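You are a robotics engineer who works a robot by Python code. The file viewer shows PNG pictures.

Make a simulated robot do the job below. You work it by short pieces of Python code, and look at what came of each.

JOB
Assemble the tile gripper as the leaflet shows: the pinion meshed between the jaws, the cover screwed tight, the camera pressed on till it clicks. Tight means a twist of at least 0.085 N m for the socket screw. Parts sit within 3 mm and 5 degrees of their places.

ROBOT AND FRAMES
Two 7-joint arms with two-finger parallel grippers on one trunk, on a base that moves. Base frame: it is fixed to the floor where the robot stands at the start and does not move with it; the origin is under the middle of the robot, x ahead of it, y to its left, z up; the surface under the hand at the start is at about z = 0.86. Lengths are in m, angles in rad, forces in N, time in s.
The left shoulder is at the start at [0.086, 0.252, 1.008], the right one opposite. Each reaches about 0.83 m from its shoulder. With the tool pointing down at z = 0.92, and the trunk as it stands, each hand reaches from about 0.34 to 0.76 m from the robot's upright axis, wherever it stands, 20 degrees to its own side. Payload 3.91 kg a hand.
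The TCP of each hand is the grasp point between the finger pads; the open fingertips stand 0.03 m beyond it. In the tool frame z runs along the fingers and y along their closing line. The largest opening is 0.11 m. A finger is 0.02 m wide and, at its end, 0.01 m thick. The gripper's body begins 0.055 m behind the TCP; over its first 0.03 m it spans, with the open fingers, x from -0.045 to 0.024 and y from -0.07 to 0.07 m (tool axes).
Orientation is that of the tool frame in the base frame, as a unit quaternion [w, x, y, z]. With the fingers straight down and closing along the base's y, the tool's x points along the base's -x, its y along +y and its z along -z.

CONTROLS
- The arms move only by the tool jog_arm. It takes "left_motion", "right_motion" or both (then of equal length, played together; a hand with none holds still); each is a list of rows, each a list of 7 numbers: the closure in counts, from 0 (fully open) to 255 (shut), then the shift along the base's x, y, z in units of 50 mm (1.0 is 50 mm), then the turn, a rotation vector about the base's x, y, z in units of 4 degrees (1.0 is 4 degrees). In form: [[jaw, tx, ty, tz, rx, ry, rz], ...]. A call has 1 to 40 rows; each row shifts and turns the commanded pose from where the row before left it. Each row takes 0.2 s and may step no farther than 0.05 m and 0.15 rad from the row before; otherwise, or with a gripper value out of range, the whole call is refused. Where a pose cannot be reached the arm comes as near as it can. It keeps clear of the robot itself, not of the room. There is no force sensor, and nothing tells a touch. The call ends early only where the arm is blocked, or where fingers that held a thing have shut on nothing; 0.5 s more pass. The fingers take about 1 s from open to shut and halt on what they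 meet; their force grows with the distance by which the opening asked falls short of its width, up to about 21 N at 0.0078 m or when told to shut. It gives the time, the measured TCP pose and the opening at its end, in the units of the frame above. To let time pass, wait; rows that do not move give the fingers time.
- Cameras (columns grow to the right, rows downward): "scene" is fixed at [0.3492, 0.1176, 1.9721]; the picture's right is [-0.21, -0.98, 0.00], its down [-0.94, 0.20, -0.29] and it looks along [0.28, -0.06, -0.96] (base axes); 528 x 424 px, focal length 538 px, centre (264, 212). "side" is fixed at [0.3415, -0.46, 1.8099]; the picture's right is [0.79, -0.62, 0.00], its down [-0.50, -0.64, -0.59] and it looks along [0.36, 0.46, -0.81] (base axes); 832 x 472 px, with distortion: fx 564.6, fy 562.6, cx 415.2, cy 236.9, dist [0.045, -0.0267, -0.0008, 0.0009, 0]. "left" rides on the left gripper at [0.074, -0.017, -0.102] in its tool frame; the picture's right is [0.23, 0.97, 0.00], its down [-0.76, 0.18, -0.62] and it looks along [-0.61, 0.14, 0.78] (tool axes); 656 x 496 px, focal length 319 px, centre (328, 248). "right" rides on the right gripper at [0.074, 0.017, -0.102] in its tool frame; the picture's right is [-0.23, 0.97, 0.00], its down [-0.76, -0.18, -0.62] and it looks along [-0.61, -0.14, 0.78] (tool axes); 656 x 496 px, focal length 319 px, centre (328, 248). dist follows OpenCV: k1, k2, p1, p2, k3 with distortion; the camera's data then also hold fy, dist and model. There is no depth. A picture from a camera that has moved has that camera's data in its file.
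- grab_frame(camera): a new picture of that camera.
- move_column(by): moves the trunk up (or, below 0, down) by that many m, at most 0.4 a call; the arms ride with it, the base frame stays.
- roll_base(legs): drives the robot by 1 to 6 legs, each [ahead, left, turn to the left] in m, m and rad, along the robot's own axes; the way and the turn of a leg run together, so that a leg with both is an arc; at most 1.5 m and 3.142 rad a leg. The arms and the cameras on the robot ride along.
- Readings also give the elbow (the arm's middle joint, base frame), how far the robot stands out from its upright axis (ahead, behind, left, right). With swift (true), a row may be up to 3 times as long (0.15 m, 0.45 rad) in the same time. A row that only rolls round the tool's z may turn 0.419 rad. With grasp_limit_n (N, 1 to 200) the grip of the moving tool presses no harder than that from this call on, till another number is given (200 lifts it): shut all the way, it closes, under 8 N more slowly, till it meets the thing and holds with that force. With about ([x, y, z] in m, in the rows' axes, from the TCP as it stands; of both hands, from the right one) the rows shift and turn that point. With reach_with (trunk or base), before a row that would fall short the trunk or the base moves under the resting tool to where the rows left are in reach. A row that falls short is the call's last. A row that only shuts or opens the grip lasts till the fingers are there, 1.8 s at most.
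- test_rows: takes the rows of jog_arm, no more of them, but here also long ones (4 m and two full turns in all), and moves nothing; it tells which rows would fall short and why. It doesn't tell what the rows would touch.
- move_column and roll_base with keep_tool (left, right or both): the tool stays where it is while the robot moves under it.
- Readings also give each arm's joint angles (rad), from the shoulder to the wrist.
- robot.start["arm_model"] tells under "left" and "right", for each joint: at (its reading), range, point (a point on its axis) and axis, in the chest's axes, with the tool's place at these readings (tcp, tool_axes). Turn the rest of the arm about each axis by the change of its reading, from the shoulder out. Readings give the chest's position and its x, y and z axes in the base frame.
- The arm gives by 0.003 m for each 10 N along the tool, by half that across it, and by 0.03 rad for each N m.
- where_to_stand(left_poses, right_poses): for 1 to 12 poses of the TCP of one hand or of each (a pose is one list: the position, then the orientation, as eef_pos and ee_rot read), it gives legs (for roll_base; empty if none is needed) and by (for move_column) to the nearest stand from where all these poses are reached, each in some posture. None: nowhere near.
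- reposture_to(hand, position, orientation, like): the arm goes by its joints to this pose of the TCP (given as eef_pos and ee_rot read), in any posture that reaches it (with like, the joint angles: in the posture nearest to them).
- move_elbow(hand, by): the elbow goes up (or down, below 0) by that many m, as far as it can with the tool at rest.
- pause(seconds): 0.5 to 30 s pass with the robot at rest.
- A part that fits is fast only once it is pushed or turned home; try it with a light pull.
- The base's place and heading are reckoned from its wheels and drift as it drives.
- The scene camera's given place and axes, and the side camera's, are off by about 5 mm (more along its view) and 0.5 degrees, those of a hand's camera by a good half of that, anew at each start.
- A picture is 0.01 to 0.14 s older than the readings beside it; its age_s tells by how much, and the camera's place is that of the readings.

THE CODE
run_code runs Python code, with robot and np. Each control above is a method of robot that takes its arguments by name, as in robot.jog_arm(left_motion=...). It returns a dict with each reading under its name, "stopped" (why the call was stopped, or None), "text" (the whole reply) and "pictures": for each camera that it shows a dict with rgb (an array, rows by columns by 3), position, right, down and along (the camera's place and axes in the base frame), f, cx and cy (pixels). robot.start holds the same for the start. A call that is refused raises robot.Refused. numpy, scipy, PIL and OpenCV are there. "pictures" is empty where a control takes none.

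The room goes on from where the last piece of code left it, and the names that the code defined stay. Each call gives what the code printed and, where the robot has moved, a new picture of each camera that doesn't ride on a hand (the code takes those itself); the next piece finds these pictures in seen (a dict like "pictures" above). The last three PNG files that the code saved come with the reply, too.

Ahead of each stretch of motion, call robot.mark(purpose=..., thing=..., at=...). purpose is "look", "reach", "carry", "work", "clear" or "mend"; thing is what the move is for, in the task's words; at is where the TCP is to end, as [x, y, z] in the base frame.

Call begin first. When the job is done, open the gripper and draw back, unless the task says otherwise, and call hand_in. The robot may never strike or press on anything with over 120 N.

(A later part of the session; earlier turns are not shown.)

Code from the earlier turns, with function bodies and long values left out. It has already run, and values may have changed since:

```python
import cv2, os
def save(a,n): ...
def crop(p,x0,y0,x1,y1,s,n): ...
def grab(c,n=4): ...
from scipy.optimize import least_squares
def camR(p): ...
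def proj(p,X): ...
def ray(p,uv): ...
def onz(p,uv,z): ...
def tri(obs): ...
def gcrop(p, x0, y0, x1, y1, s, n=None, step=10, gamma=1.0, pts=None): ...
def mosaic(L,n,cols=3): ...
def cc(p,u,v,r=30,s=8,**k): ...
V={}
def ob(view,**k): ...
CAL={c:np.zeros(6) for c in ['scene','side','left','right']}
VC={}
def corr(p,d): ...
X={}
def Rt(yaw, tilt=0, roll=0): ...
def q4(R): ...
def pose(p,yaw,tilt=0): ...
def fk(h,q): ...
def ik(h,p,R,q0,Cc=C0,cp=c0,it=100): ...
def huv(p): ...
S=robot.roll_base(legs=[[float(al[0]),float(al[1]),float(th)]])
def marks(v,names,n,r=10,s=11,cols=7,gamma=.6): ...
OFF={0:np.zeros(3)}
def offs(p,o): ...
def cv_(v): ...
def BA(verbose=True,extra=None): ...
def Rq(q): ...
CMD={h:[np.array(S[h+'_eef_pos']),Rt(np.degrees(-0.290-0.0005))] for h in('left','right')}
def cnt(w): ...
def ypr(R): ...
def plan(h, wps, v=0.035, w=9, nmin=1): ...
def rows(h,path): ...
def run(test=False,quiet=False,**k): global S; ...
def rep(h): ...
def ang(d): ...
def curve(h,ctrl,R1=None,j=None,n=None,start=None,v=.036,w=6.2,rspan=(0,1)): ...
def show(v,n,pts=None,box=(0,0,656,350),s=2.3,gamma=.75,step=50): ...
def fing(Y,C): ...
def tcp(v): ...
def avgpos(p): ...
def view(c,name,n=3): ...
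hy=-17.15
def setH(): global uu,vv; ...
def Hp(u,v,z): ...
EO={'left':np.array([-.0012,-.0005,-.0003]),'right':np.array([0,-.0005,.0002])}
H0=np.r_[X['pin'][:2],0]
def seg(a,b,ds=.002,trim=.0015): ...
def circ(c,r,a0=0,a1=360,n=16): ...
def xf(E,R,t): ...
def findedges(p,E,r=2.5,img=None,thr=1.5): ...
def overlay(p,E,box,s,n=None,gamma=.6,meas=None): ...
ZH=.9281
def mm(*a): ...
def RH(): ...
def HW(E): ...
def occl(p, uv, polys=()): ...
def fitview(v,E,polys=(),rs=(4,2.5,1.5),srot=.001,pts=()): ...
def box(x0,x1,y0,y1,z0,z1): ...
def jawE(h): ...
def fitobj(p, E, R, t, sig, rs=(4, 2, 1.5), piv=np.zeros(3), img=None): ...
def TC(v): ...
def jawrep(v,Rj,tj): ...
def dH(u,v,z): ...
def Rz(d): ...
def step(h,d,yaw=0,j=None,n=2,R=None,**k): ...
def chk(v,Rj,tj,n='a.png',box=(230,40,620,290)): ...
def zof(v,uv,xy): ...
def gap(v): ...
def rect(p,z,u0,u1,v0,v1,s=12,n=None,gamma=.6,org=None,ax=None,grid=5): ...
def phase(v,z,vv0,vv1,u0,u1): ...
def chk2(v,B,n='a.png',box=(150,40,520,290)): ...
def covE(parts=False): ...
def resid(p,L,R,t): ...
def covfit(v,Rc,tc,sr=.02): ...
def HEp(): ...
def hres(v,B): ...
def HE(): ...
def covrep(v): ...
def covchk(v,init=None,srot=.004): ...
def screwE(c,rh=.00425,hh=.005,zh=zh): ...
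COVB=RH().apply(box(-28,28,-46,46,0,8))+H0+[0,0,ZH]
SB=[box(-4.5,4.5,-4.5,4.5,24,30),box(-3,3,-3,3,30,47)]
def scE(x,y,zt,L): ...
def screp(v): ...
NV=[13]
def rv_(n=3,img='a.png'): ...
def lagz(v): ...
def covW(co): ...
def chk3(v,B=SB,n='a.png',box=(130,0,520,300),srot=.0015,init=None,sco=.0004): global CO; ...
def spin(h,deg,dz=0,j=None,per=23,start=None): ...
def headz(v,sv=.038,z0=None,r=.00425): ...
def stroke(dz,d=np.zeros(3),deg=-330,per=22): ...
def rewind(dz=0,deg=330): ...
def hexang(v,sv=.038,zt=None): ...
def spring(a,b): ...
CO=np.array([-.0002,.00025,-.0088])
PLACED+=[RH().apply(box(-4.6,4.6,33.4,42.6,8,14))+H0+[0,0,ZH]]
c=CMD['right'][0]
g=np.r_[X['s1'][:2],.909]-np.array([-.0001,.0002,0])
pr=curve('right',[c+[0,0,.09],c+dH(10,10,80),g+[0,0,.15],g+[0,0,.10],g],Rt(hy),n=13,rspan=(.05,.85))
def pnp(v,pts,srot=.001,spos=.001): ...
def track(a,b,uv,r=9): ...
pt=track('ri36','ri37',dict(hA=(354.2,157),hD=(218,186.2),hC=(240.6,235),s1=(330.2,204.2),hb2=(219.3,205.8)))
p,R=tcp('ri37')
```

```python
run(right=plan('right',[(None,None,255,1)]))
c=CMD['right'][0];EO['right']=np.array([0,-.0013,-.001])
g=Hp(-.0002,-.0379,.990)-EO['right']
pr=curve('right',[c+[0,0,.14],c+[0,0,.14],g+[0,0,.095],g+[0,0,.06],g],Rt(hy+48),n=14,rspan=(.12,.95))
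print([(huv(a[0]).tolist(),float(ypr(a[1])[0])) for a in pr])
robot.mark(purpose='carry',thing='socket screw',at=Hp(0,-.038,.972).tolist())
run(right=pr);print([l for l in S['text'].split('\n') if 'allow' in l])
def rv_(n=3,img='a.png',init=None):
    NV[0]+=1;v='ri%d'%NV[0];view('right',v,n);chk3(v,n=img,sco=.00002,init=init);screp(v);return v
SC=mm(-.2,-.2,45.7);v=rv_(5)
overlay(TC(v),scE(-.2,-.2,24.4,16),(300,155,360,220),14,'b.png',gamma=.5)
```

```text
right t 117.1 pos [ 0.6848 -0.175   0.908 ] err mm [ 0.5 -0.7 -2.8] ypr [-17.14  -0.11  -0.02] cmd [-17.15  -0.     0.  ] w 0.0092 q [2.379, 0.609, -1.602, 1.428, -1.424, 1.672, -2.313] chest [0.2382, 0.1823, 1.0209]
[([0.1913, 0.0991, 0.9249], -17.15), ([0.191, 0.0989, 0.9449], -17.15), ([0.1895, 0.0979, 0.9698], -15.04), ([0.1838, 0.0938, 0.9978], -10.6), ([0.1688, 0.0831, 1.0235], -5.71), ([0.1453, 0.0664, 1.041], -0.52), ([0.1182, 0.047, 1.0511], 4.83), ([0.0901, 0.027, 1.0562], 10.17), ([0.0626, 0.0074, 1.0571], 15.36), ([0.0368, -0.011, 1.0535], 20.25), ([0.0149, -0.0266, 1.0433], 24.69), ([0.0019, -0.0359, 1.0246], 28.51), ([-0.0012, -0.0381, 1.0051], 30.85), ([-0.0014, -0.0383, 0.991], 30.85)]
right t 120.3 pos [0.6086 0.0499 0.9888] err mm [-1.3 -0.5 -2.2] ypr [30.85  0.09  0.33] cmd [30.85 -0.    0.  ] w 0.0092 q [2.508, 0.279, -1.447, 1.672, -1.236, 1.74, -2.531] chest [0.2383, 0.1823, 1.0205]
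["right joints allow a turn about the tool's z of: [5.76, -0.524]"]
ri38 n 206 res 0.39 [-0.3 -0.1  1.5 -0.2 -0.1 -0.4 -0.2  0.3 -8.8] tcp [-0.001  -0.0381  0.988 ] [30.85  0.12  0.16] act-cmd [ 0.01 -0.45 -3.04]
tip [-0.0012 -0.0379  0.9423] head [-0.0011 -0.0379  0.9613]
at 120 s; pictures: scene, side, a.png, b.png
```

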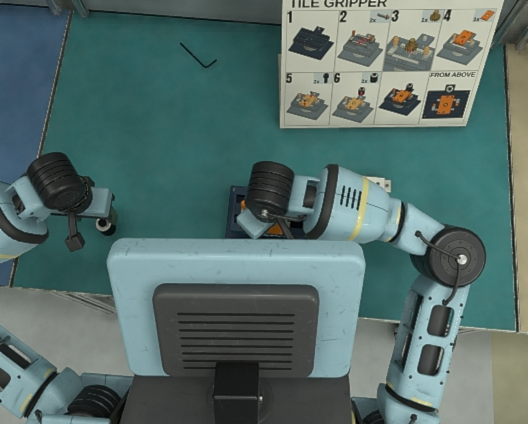

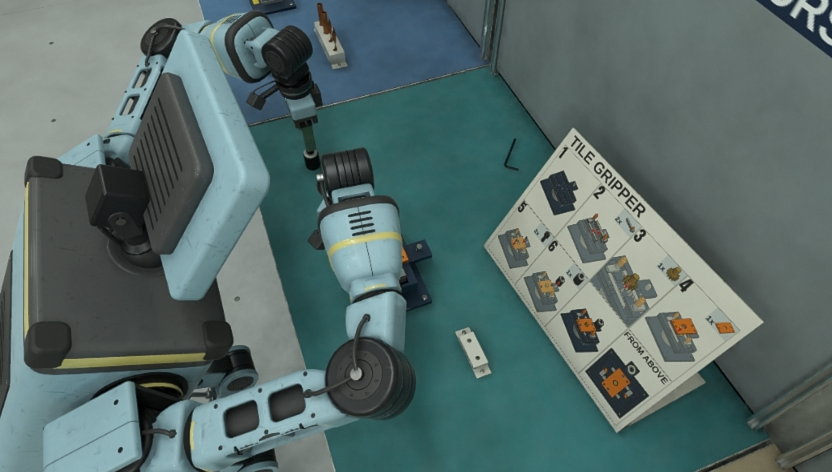

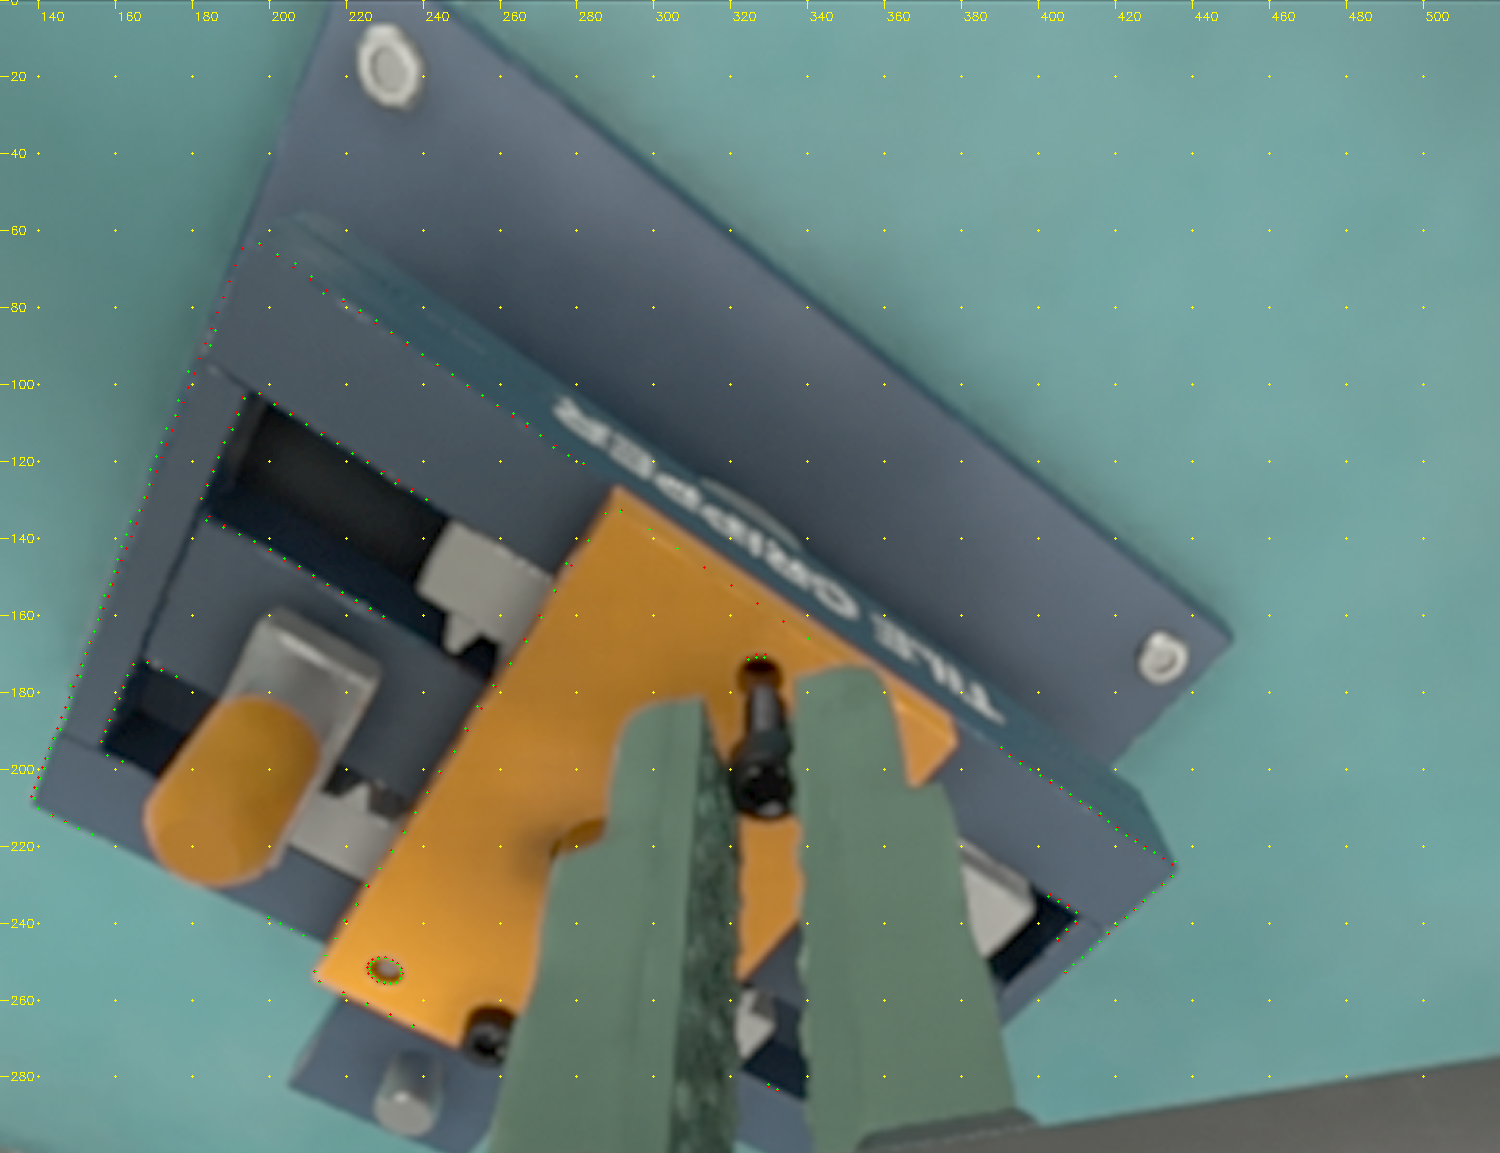

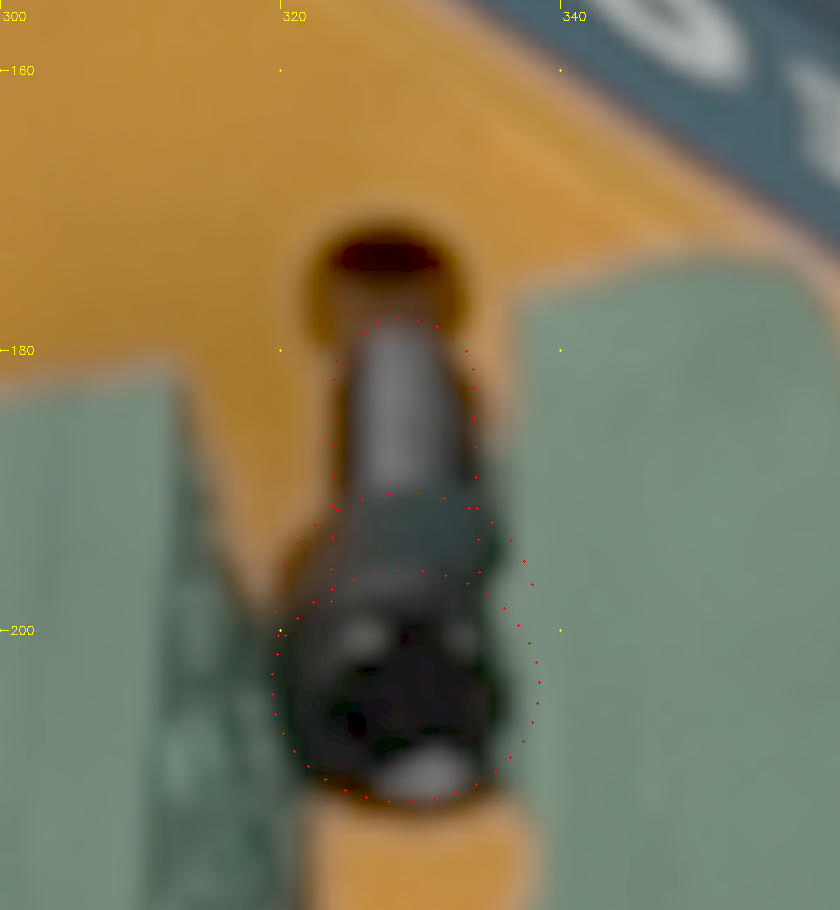

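```python
step('right',dH(.9,0,-5),8,n=2);v=rv_(4)
show(v,'b.png',None,box=(280,150,380,230),s=10,step=10,gamma=.5)
print([l for l in S['text'].split('\n') if 'allow' in l])
```

```text
right t 121.2 pos [0.6092 0.0492 0.9834] err mm [-0.4 -0.4 -2.6] ypr [38.64  0.08  0.22] cmd [38.85 -0.    0.  ] w 0.0092 q [2.487, 0.283, -1.435, 1.679, -1.255, 1.749, -2.663] chest [0.2383, 0.1823, 1.0205]
ri39 n 192 res 0.28 [-1.1 -0.3  0.6  1.1  0.3 -0.3 -0.2  0.3 -8.7] tcp [ 0.0004 -0.0372  0.9833] [38.68  0.06  0.2 ] act-cmd [ 0.78 -1.24 -2.65]
tip [ 0.0002 -0.037   0.9376] head [ 0.0003 -0.037   0.9566]
["right joints allow a turn about the tool's z of: [5.934, -0.349]"]
at 121 s; pictures: scene, side, a.png, b.png
```

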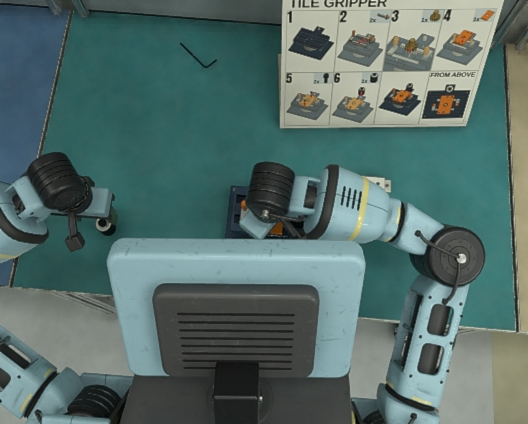

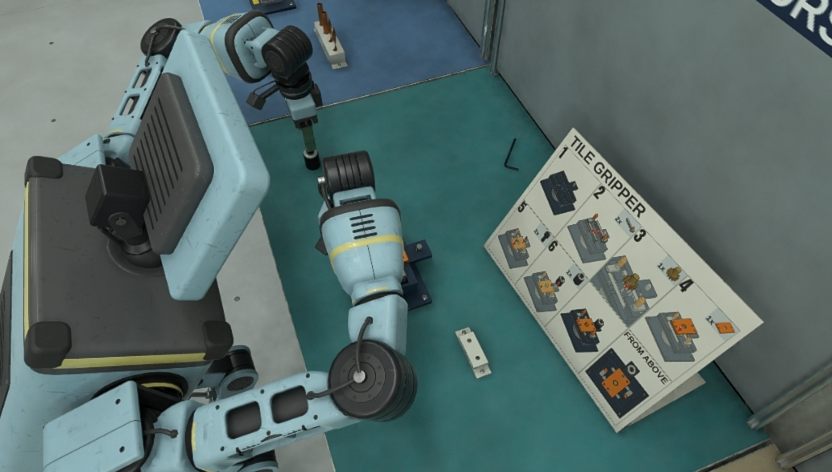

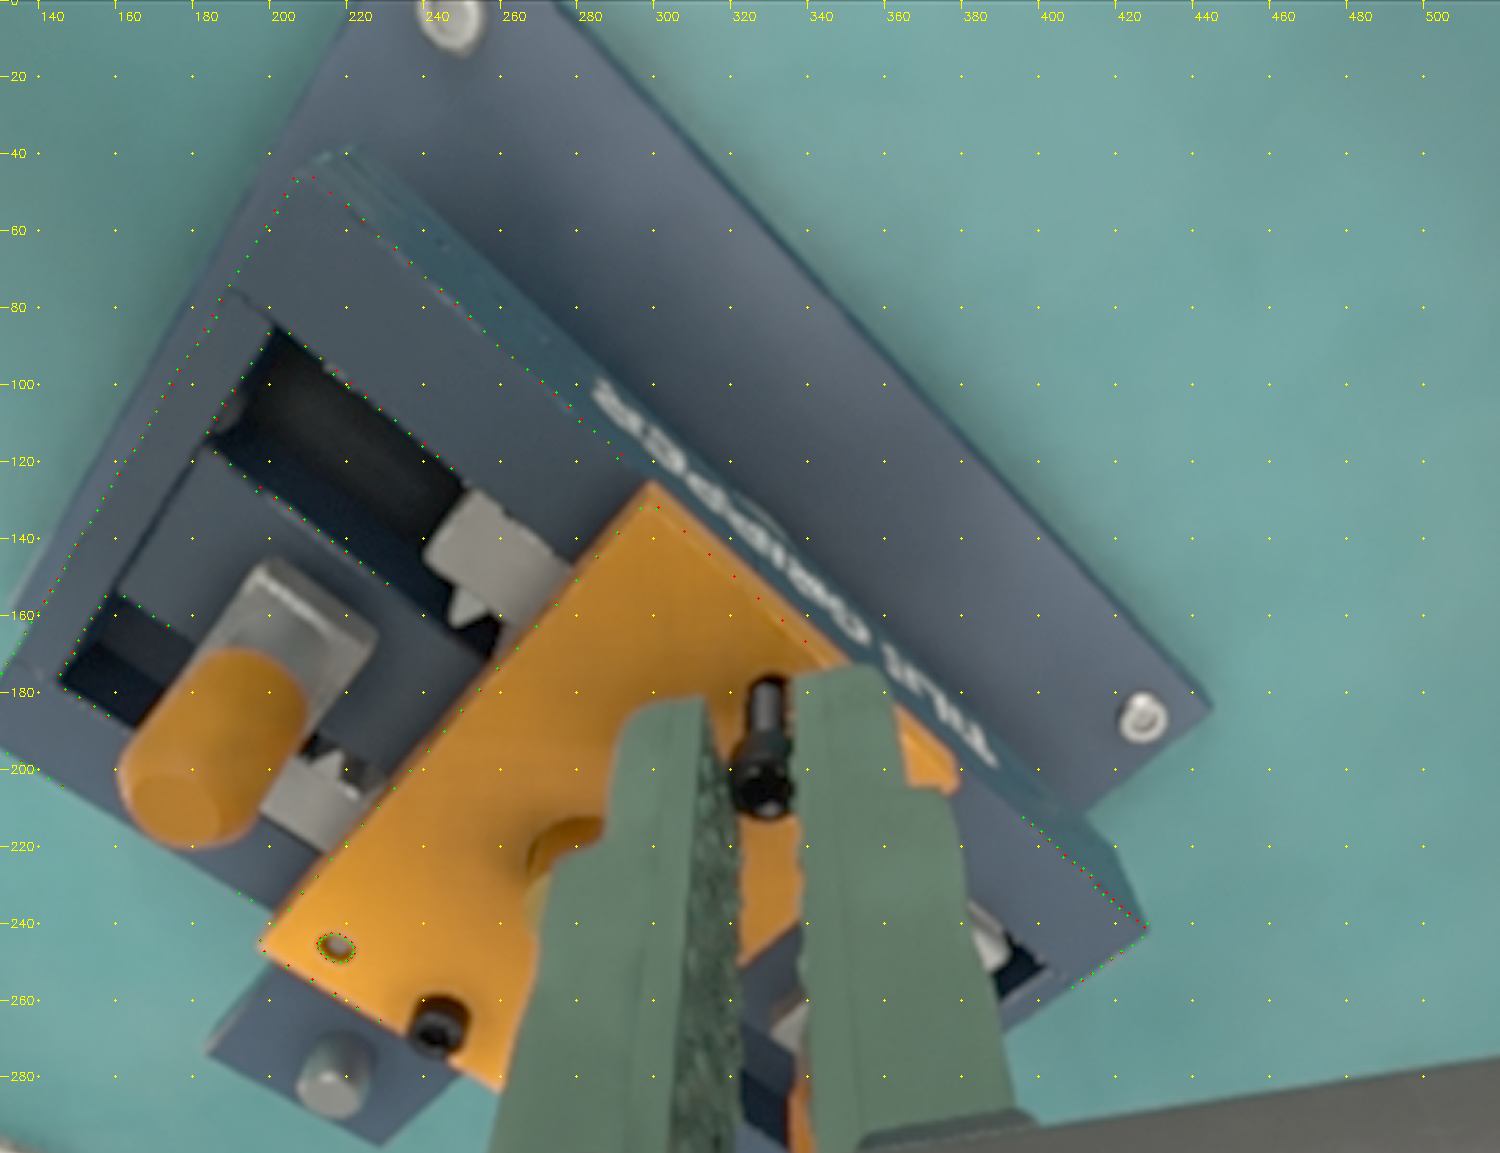

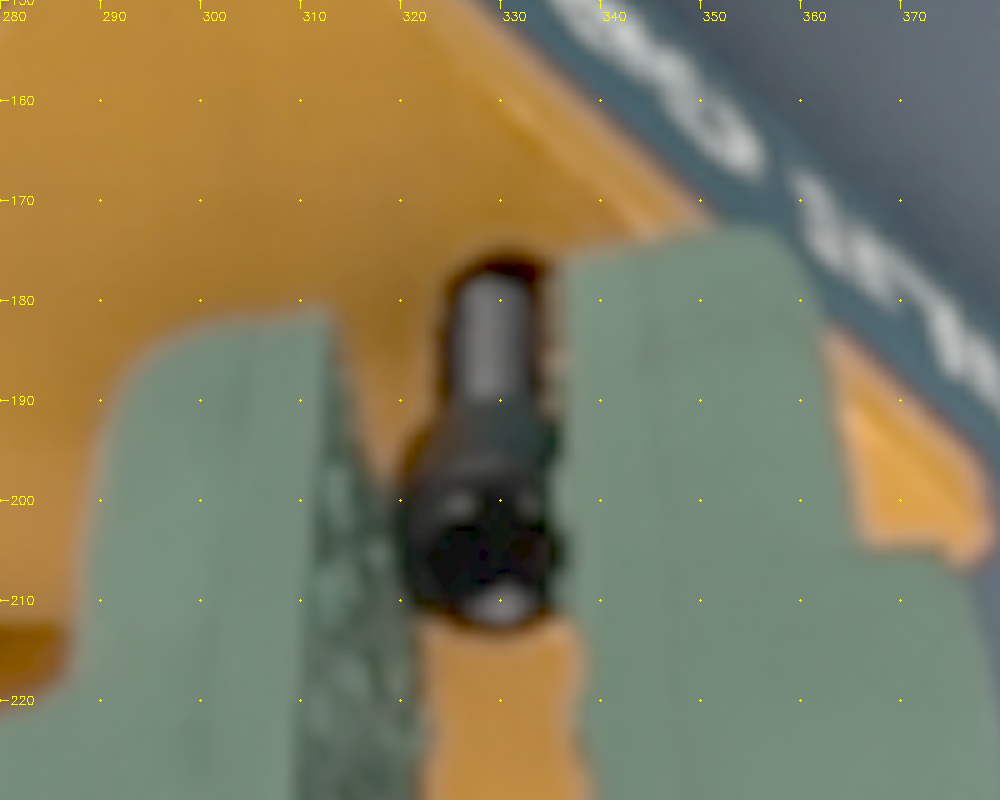

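```python
c=CMD['right'][0]
run(right=plan('right',[(c+dH(-.35,-.8,-.6),None,None,1),(c+dH(-.35,-.8,-4),None,None,2)]))
v=rv_()
if lagz(v)<-.0017:
    step('right',dH(0,0,-7.8),0,n=3);v=rv_();headz(v,-.038)
show(v,'b.png',None,box=(280,150,380,230),s=10,step=10,gamma=.5)
run(test=True,right=spin('right',-330,-1.5,per=22))
```

```text
right t 122.0 pos [0.6084 0.0487 0.9789] err mm [-0.5 -1.5 -3.1] ypr [38.64  0.08  0.22] cmd [38.85 -0.    0.  ] w 0.0092 q [2.48, 0.286, -1.438, 1.689, -1.258, 1.742, -2.656] chest [0.2383, 0.1823, 1.0205]
ri40 n 187 res 0.31 [-0.8 -0.3 -0.3  1.4  0.1  2.1 -0.2  0.3 -8.6] tcp [ 0.0006 -0.0384  0.9793] [38.63 -0.03  0.13] act-cmd [ 0.19 -1.64 -2.73]
tip [ 0.0005 -0.0382  0.9336] head [ 0.0005 -0.0382  0.9526]
right t 123.1 pos [0.6085 0.0492 0.9707] err mm [-0.4 -1.  -3.5] ypr [38.64  0.18  0.18] cmd [38.85 -0.    0.  ] w 0.0092 q [2.468, 0.29, -1.445, 1.703, -1.274, 1.731, -2.649] chest [0.2386, 0.1821, 1.0205]
ri41 n 188 res 0.37 [-1.2 -0.1 -0.2  0.3 -0.  -1.2 -0.2  0.3 -8.6] tcp [ 0.0007 -0.0383  0.971 ] [38.54 -0.02  0.13] act-cmd [ 0.24 -1.77 -3.2 ]
tip [ 0.0006 -0.0381  0.9253] head [ 0.0006 -0.0381  0.9443]
ri41 head top above cover mm 12.35 in tool z 22.85 edge row [330.  215.2]
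every row is in reach
at 123 s; pictures: scene, side, a.png, b.png
```

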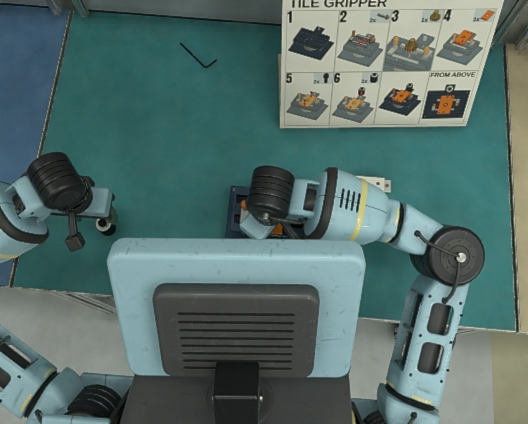

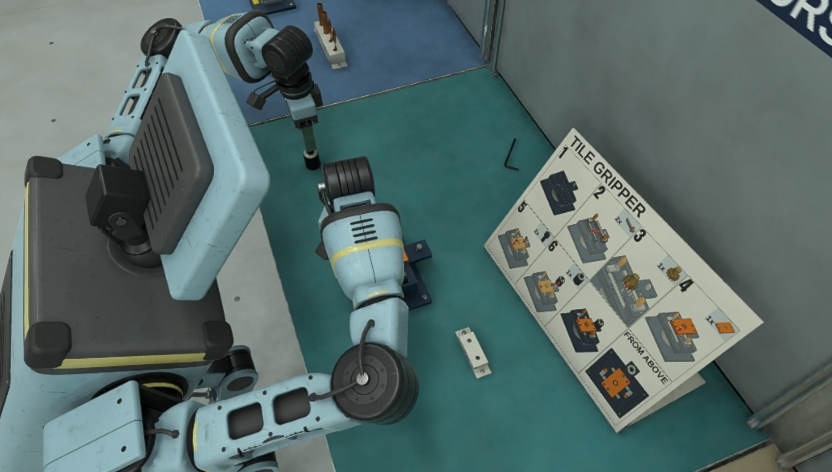

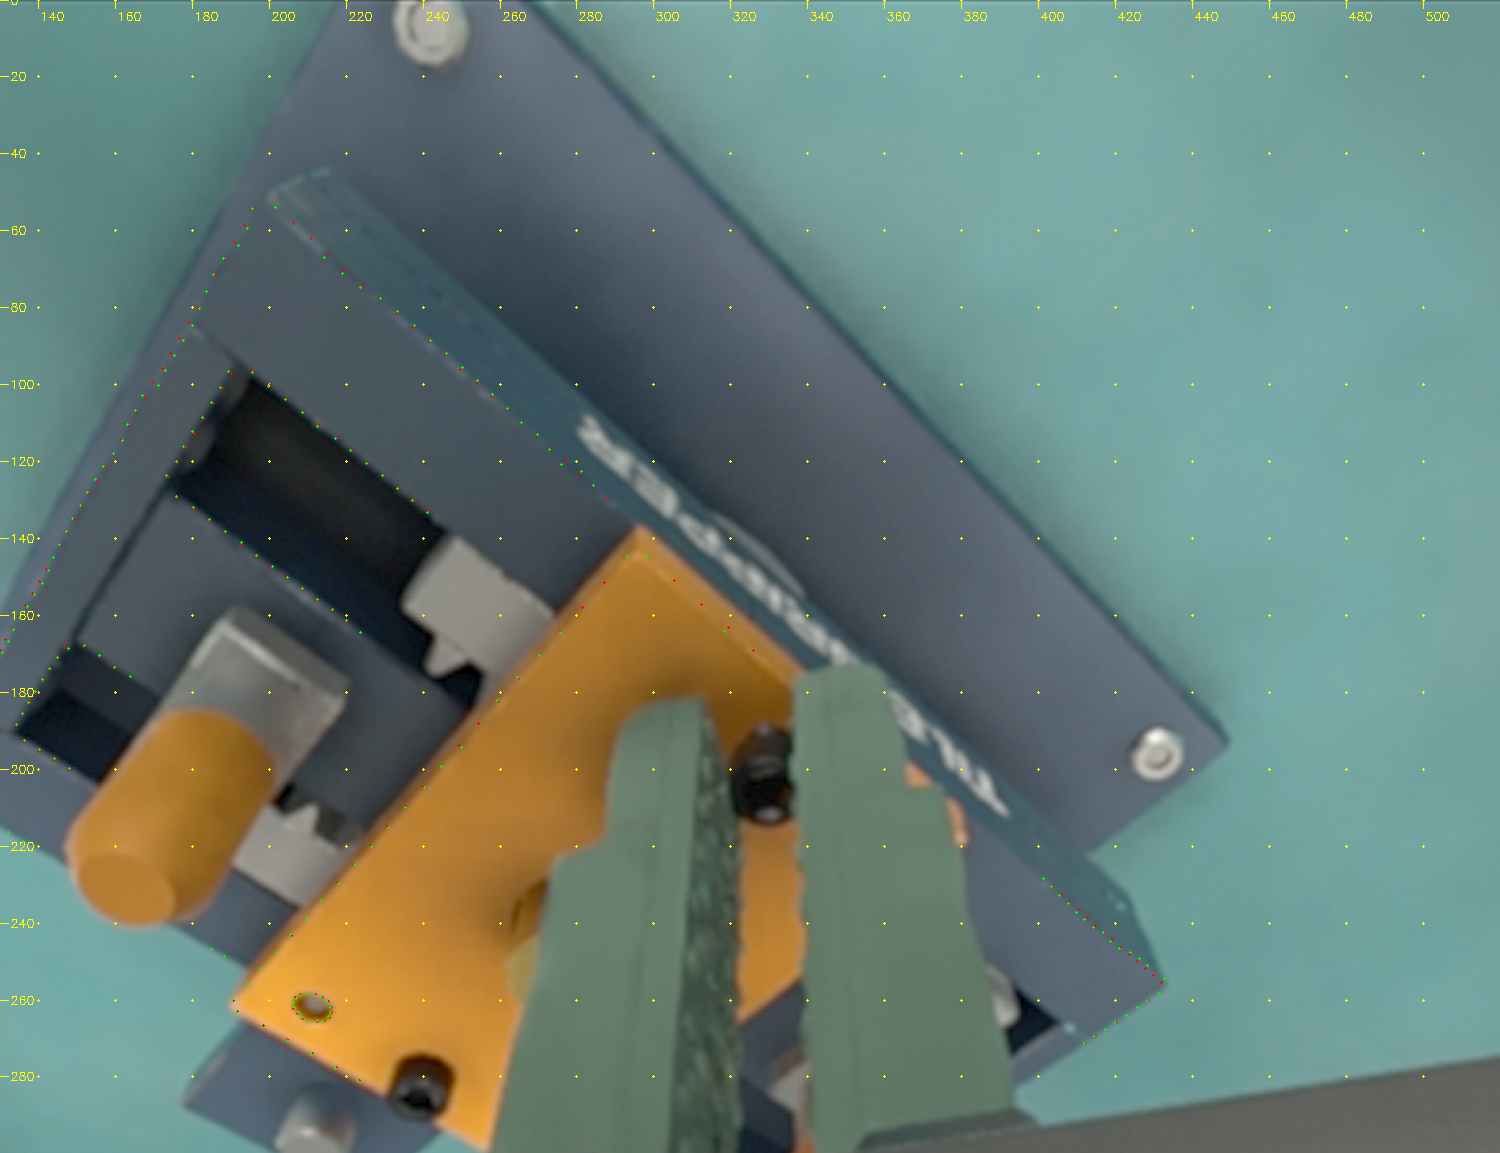

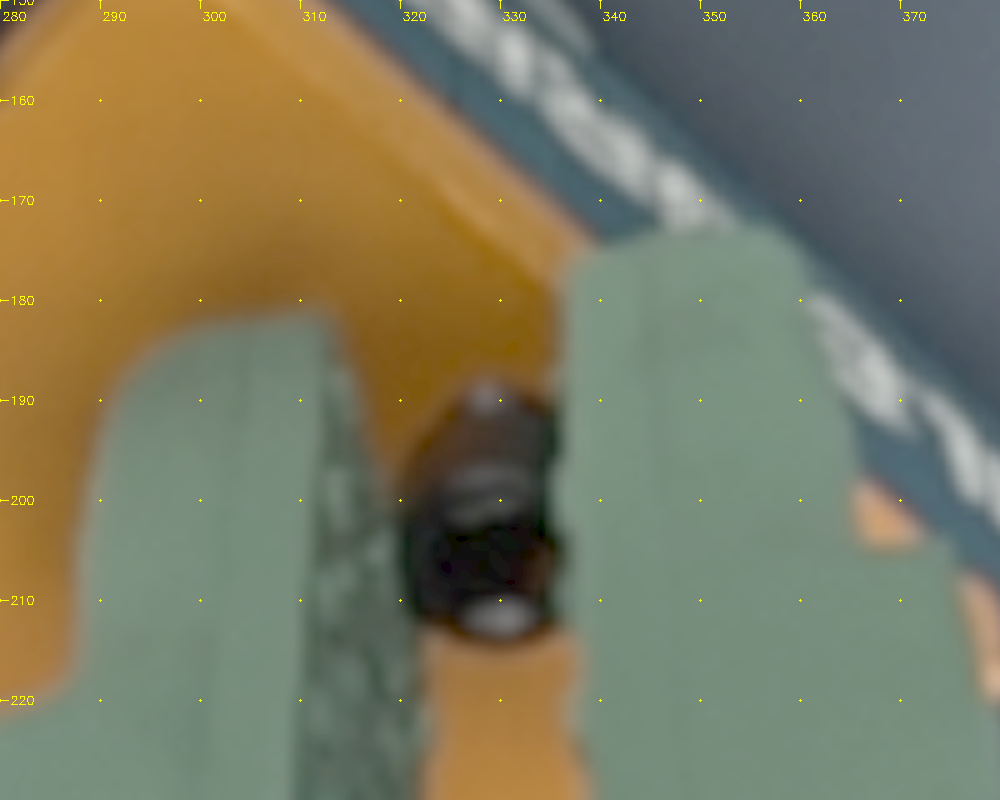

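```python
robot.mark(purpose='work',thing='socket screw',at=Hp(0,-.038,.9675).tolist())
q=spin('right',-330,-1.5,per=22);run(right=[(p+dH(-.35,.15,0),R,j) for p,R,j in q]);v=rv_(3,None);headz(v,-.038)
def cen(v,sv,z,g=.6):
    d=Hp(0,sv,z)-tcp(v)[0]-dH(.1,.15,0);d[:2]*=g;d=np.clip(d,-.0015,.0015);return d if np.linalg.norm(d)>.0004 else np.zeros(3)
rewind(1.2);v=rv_(3,None);headz(v,-.038)
stroke(-.9,cen(v,-.038,.9707));v=rv_(3,None);headz(v,-.038)
rewind(0);v=rv_(3);headz(v,-.038)
```

```text
right t 126.4 pos [0.6079 0.0499 0.9698] err mm [-1.3 -0.5 -2.9] ypr [68.56 -0.13 -0.19] cmd [68.85 -0.    0.  ] w 0.0088 q [2.779, 0.267, -1.822, 1.703, -1.018, 1.436, 2.978] chest [0.2383, 0.1819, 1.0209]
ri42 n 195 res 0.2 [-2.2 -0.6  0.1 -0.4  0.5 -1.9 -0.2  0.3 -8.7] tcp [ 0.0007 -0.0377  0.9695] [68.61 -0.07 -0.29] act-cmd [ 0.57 -2.17 -3.2 ]
tip [ 0.0006 -0.0373  0.9238] head [ 0.0005 -0.0374  0.9428]
ri42 head top above cover mm 10.93 in tool z 22.76 edge row [330.6 214.9]
right t 130.3 pos [0.6077 0.0478 0.9715] err mm [-1.5 -2.6 -2.4] ypr [39.15  0.18  0.18] cmd [38.85 -0.    0.  ] w 0.0177 q [2.416, 0.279, -1.379, 1.702, -1.314, 1.787, -2.646] chest [0.2383, 0.1823, 1.0186]
ri43 n 181 res 0.34 [-0.4  0.2  0.9  0.4 -0.2 -0.7 -0.2  0.3 -8.7] tcp [ 0.0005 -0.0384  0.9716] [39.2   0.13  0.11] act-cmd [ 0.03 -1.82 -2.31]
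tip [ 0.0003 -0.0381  0.9259] head [ 0.0004 -0.0381  0.9449]
ri43 head top above cover mm 11.25 in tool z 24.54 edge row [329.5 212.8]
right t 134.3 pos [0.6099 0.0492 0.9702] err mm [ 0.5 -1.5 -1.9] ypr [68.65 -0.41  0.  ] cmd [68.85 -0.    0.  ] w 0.0084 q [2.751, 0.269, -1.785, 1.696, -1.04, 1.47, 2.991] chest [0.2384, 0.182, 1.0184]
ri44 n 196 res 0.23 [-0.  -0.3  0.5 -0.1 -0.1 -0.2 -0.2  0.3 -8.7] tcp [ 0.     -0.0377  0.9699] [68.65 -0.3   0.05] act-cmd [ 0.59 -1.87 -2.22]
tip [ 0.0001 -0.0375  0.9242] head [-0.     -0.0375  0.9432]
ri44 head top above cover mm 10.21 in tool z 23.88 edge row [330.1 212.6]
right t 138.4 pos [0.6101 0.0505 0.9687] err mm [ 0.7 -0.2 -3.4] ypr [38.9   0.04  0.11] cmd [38.85 -0.    0.  ] w 0.0175 q [2.4, 0.274, -1.368, 1.7, -1.328, 1.796, -2.635] chest [0.2384, 0.1823, 1.0187]
ri45 n 151 res 0.44 [  3.9  -0.6   3.9   0.9 -28.4   3.   -0.2   0.3  -8.7] tcp [-0.0032 -0.0371  0.9659] [37.75 -0.22 -1.05] act-cmd [ 2.14  1.   -6.19]
tip [-0.0026 -0.0362  0.9202] head [-0.0029 -0.0364  0.9392]
ri45 head top above cover mm 7.79 in tool z 22.33 edge row [325.9 208.7]
at 138 s; pictures: scene, side, a.png
```

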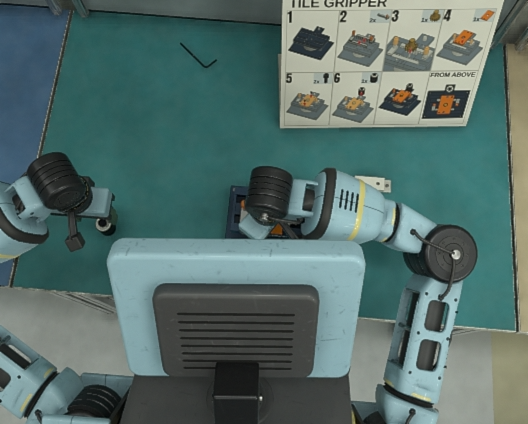

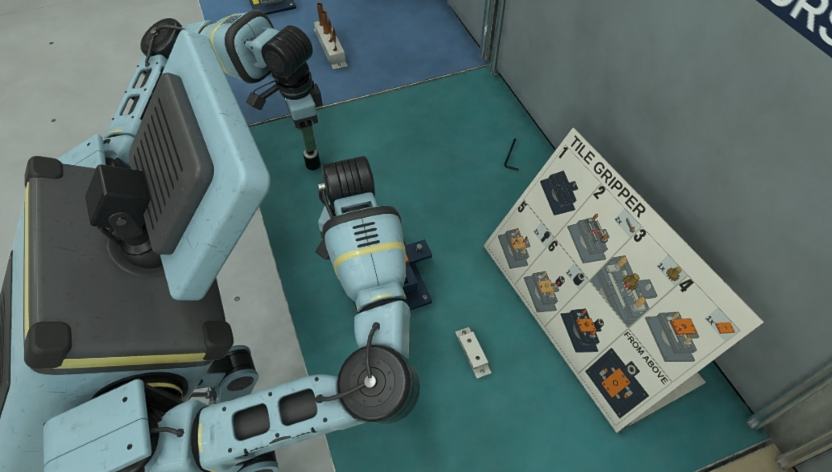

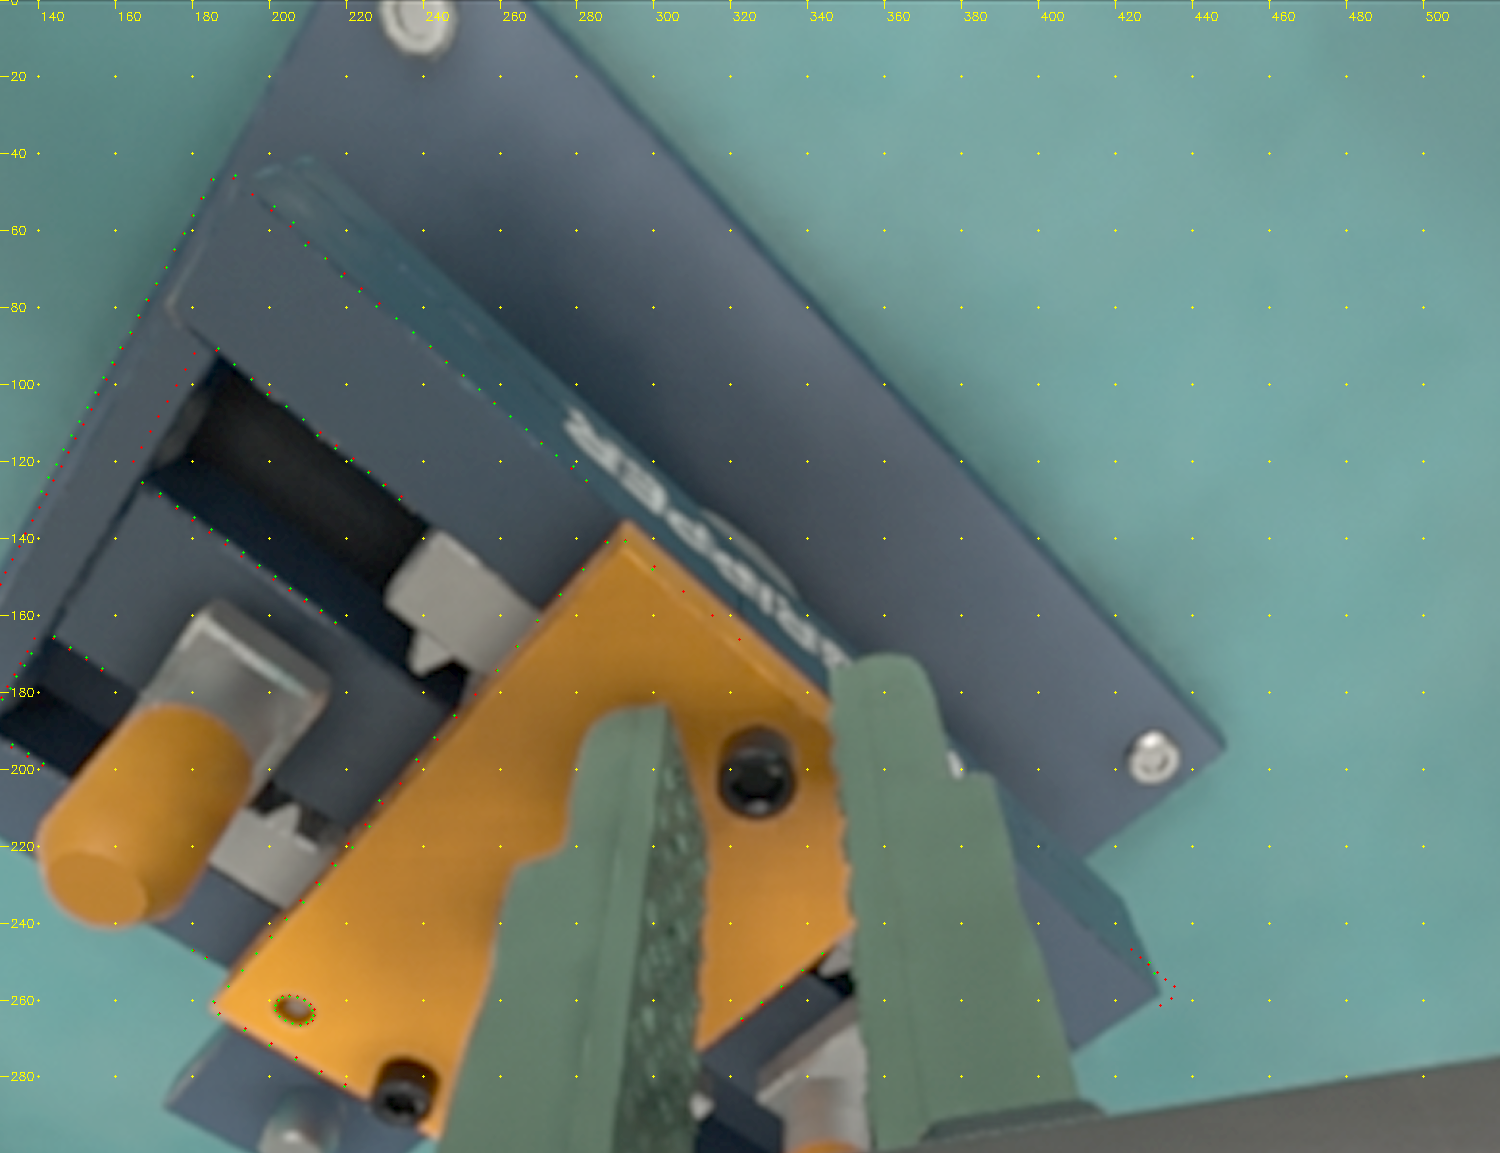

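```python
def chk3(v,B=SB,n='a.png',box=(130,0,520,300),srot=.0012,init=None,sco=None):
    VC[v]=np.zeros(6) if init is None else init.copy()
    c=cv_(v);tall=[proj(TC(v),b) for b in B]+[proj(c,PLACED[i]) for i in [2,5,7]+list(range(8,len(PLACED)))]
    E0=HE();E1=HW(E0);k1=~occl(V[v],proj(c,E1[:,:3]),tall+[proj(c,b) for b in PLACED+[COVB]])
    E2=covW(CO);E2=E2[~occl(V[v],proj(c,E2[:,:3]),tall)]
    base=offs(V[v],OFF.get(V[v]['stand']));C=CAL[V[v]['cam']];x=VC[v]
    for r in(5,3.5,2.5,1.5):
        E=np.vstack([E1[k1&((np.abs(E0[:,0])<.075)|(r<2))],E2]);sr=srot if r<2 else .0003
        m,nn,ok,g=findedges(corr(base,C+x),E,r)
        def f(x):
            e=((proj(corr(base,C+x),E[ok,:3])-m[ok])*nn[ok]).sum(1)/.6
            return np.r_[np.sign(e)*np.sqrt(np.log1p(e*e)),x/np.array([.001]*3+[sr]*3)]
        s=least_squares(f,x,x_scale=1e-3);x=s.x
    VC[v]=x;p,R=tcp(v)
    print(v,'n',ok.sum(),'res',round(np.median(np.abs(s.fun[:ok.sum()]))*.6,2),np.round(x*1e3,1),'tcp',huv(p),ypr(R),'act-cmd',np.round((p-V[v]['cmd'][0])*1e3,2))
    if n: overlay(cv_(v),E,box,1500/(box[2]-box[0]),n,meas=m[ok])
for v in('ri43','ri45'): chk3(v);headz(v,-.038)
```

```text
ri43 n 180 res 0.3 [-0.4  0.2  0.9  0.3 -0.1 -0.5] tcp [ 0.0005 -0.0383  0.9716] [39.2   0.14  0.12] act-cmd [ 0.08 -1.83 -2.32]
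ri43 head top above cover mm 11.31 in tool z 24.47 edge row [329.6 212.8]
ri45 n 175 res 0.29 [-0.4 -0.9  0.5  0.6 -0.3 -0.1] tcp [-0.001  -0.0382  0.9684] [38.89  0.04  0.07] act-cmd [ 0.36 -0.72 -3.74]
ri45 head top above cover mm 10.26 in tool z 22.31 edge row [327.2 213.4]
at 138 s; pictures: a.png
```

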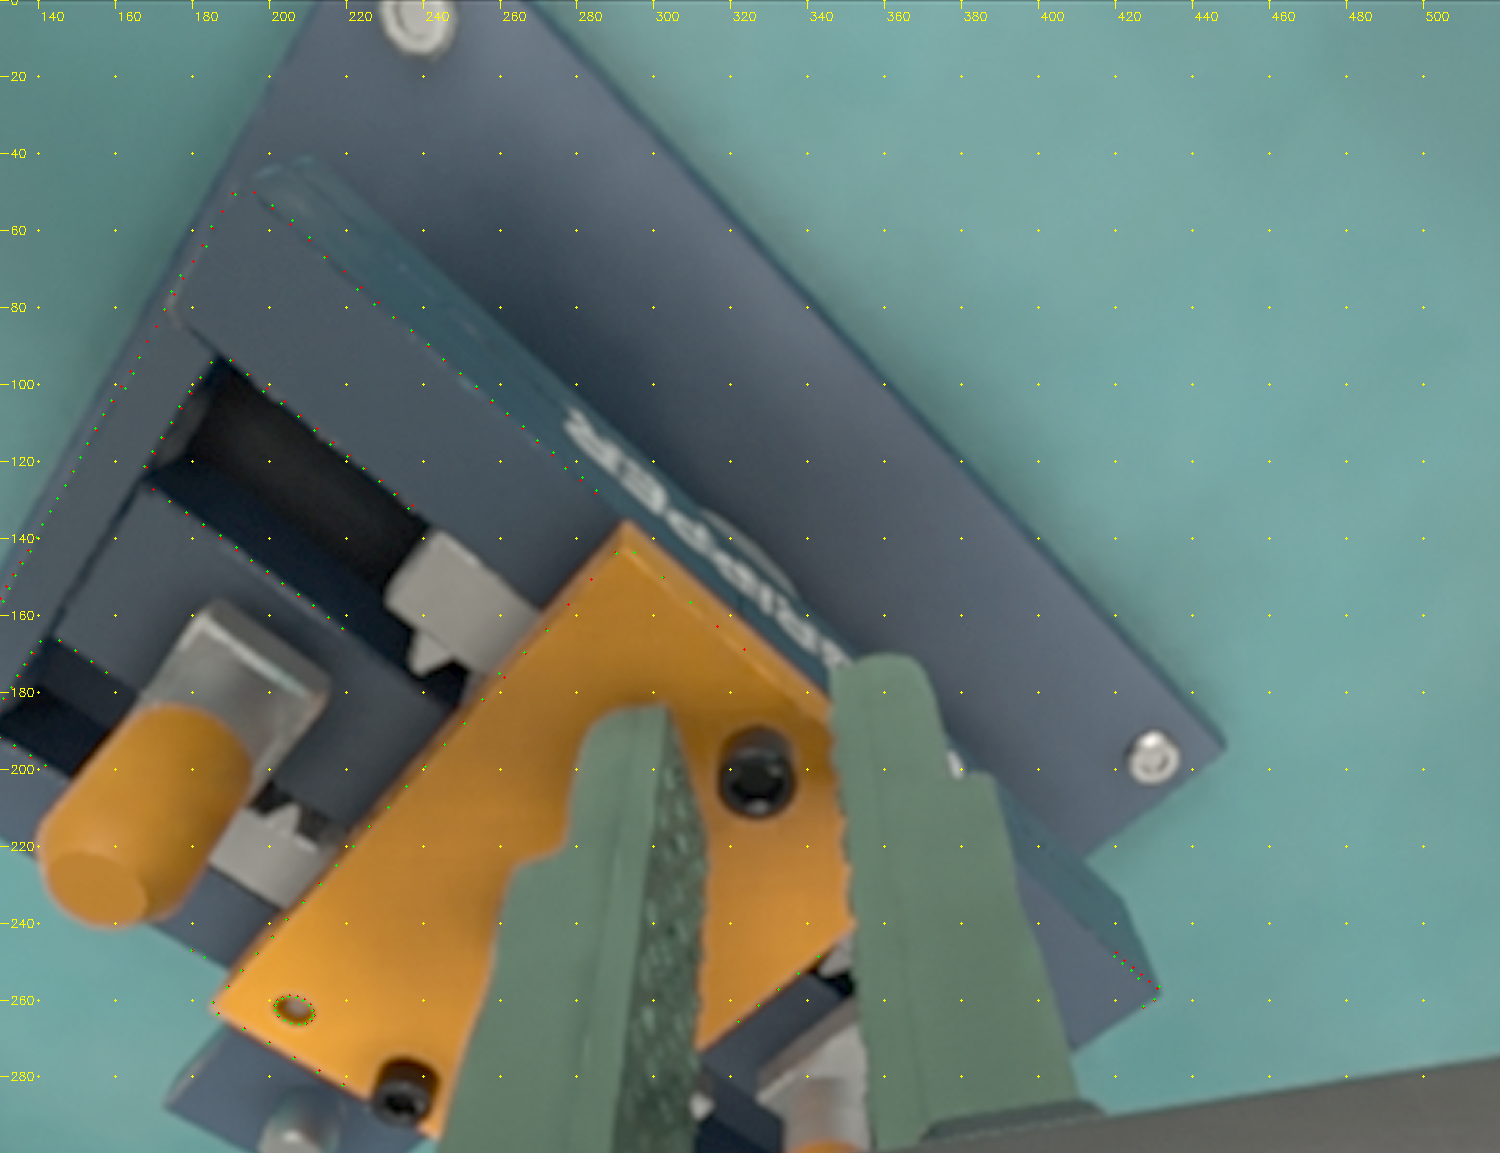

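```python
v='ri45'
for i,(z,deg) in enumerate([(.9692,-322),(.9692,-330),(.9686,-330)]):
    stroke(-.85,cen(v,-.038,z),deg=deg)
    if S['stopped']:break
    v=rv_(2,None);headz(v,-.038)
    rewind(.4);v=rv_(3);hz=headz(v,-.038)
    if S['stopped'] or np.abs(VC[v][3:]).max()>.008:break
```

```text
right t 142.4 pos [0.6091 0.0502 0.9682] err mm [-0.2  0.  -3.9] ypr [76.44  0.11 -0.23] cmd [76.85 -0.    0.  ] w 0.0092 q [2.752, 0.272, -1.794, 1.703, -1.038, 1.452, 2.854] chest [0.2382, 0.1823, 1.0189]
ri46 n 209 res 0.19 [-1.2 -1.5 -0.2 -1.1 -0.2  0.3] tcp [-0.0004 -0.0378  0.9681] [76.48  0.14 -0.31] act-cmd [ 0.68 -0.88 -3.95]
tip [-0.0007 -0.0374  0.9224] head [-0.0007 -0.0375  0.9414]
ri46 head top above cover mm 9.05 in tool z 23.3 edge row [329.8 212.2]
right t 146.3 pos [0.6087 0.0503 0.9678] err mm [-0.6  0.1 -4.7] ypr [47.13  0.09  0.21] cmd [46.85 -0.    0.  ] w 0.018 q [2.402, 0.278, -1.372, 1.703, -1.325, 1.789, -2.782] chest [0.2384, 0.1824, 1.0186]
ri47 n 173 res 0.26 [-1.1 -0.4  0.5  0.1 -1.2  0.6] tcp [-0.0006 -0.0382  0.9678] [47.1   0.1   0.16] act-cmd [ 0.43 -0.58 -4.7 ]
tip [-0.0008 -0.038   0.9221] head [-0.0008 -0.0379  0.9411]
ri47 head top above cover mm 9.47 in tool z 22.52 edge row [328.  213.4]
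right t 150.5 pos [0.6089 0.0501 0.9678] err mm [-0.3  0.2 -5.3] ypr [76.51  0.04 -0.32] cmd [76.85 -0.    0.  ] w 0.0087 q [2.723, 0.281, -1.756, 1.709, -1.07, 1.482, 2.873] chest [0.2388, 0.1824, 1.0183]
ri48 n 205 res 0.19 [-1.  -1.3  0.1 -1.3 -0.6  1. ] tcp [-0.0002 -0.0378  0.9677] [76.49  0.19 -0.42] act-cmd [ 0.74 -0.75 -5.35]
tip [-0.0006 -0.0373  0.922 ] head [-0.0006 -0.0374  0.941 ]
ri48 head top above cover mm 8.17 in tool z 23.73 edge row [330.  211.7]
right t 154.4 pos [0.6086 0.0499 0.968 ] err mm [-0.6  0.  -5.5] ypr [47.13 -0.    0.  ] cmd [46.85 -0.    0.  ] w 0.0176 q [2.395, 0.274, -1.356, 1.7, -1.332, 1.808, -2.777] chest [0.2382, 0.183, 1.0176]
ri49 n 173 res 0.28 [-1.   0.1  0.2  0.3 -0.1 -0.1] tcp [ 0.0001 -0.0382  0.9683] [47.1  -0.14  0.05] act-cmd [ 0.3  -0.93 -5.15]
tip [ 0.0001 -0.038   0.9226] head [ 0.     -0.038   0.9416]
ri49 head top above cover mm 8.5 in tool z 24.01 edge row [329.1 212.9]
right t 158.5 pos [0.6095 0.0482 0.9667] err mm [ 0.3 -1.7 -5.9] ypr [76.51  0.16  0.02] cmd [76.85 -0.    0.  ] w 0.0089 q [2.761, 0.274, -1.805, 1.705, -1.03, 1.445, 2.847] chest [0.2388, 0.1819, 1.0186]
ri50 n 203 res 0.19 [-1.4 -0.3 -0.2 -1.1 -0.7  0.4] tcp [ 0.0005 -0.0376  0.9672] [76.53  0.2  -0.08] act-cmd [ 0.71 -1.51 -5.36]
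tip [ 0.0001 -0.0374  0.9215] head [ 0.0002 -0.0374  0.9405]
ri50 head top above cover mm 7.38 in tool z 24.06 edge row [330.4 212.7]
right t 162.8 pos [0.6081 0.0485 0.9681] err mm [-1.1 -1.4 -4.9] ypr [46.88  0.2   0.16] cmd [46.85 -0.    0.  ] w 0.018 q [2.423, 0.284, -1.395, 1.707, -1.307, 1.773, -2.782] chest [0.2376, 0.182, 1.0176]
ri51 n 171 res 0.26 [-0.3 -0.7  0.8  0.  -1.2  1.4] tcp [ 0.0009 -0.0385  0.9672] [46.86 -0.04  0.16] act-cmd [-0.22 -1.62 -5.78]
tip [ 0.0008 -0.0383  0.9215] head [ 0.0008 -0.0383  0.9405]
ri51 head top above cover mm 7.66 in tool z 23.77 edge row [329.7 214.6]
at 163 s; pictures: scene, side, a.png
```

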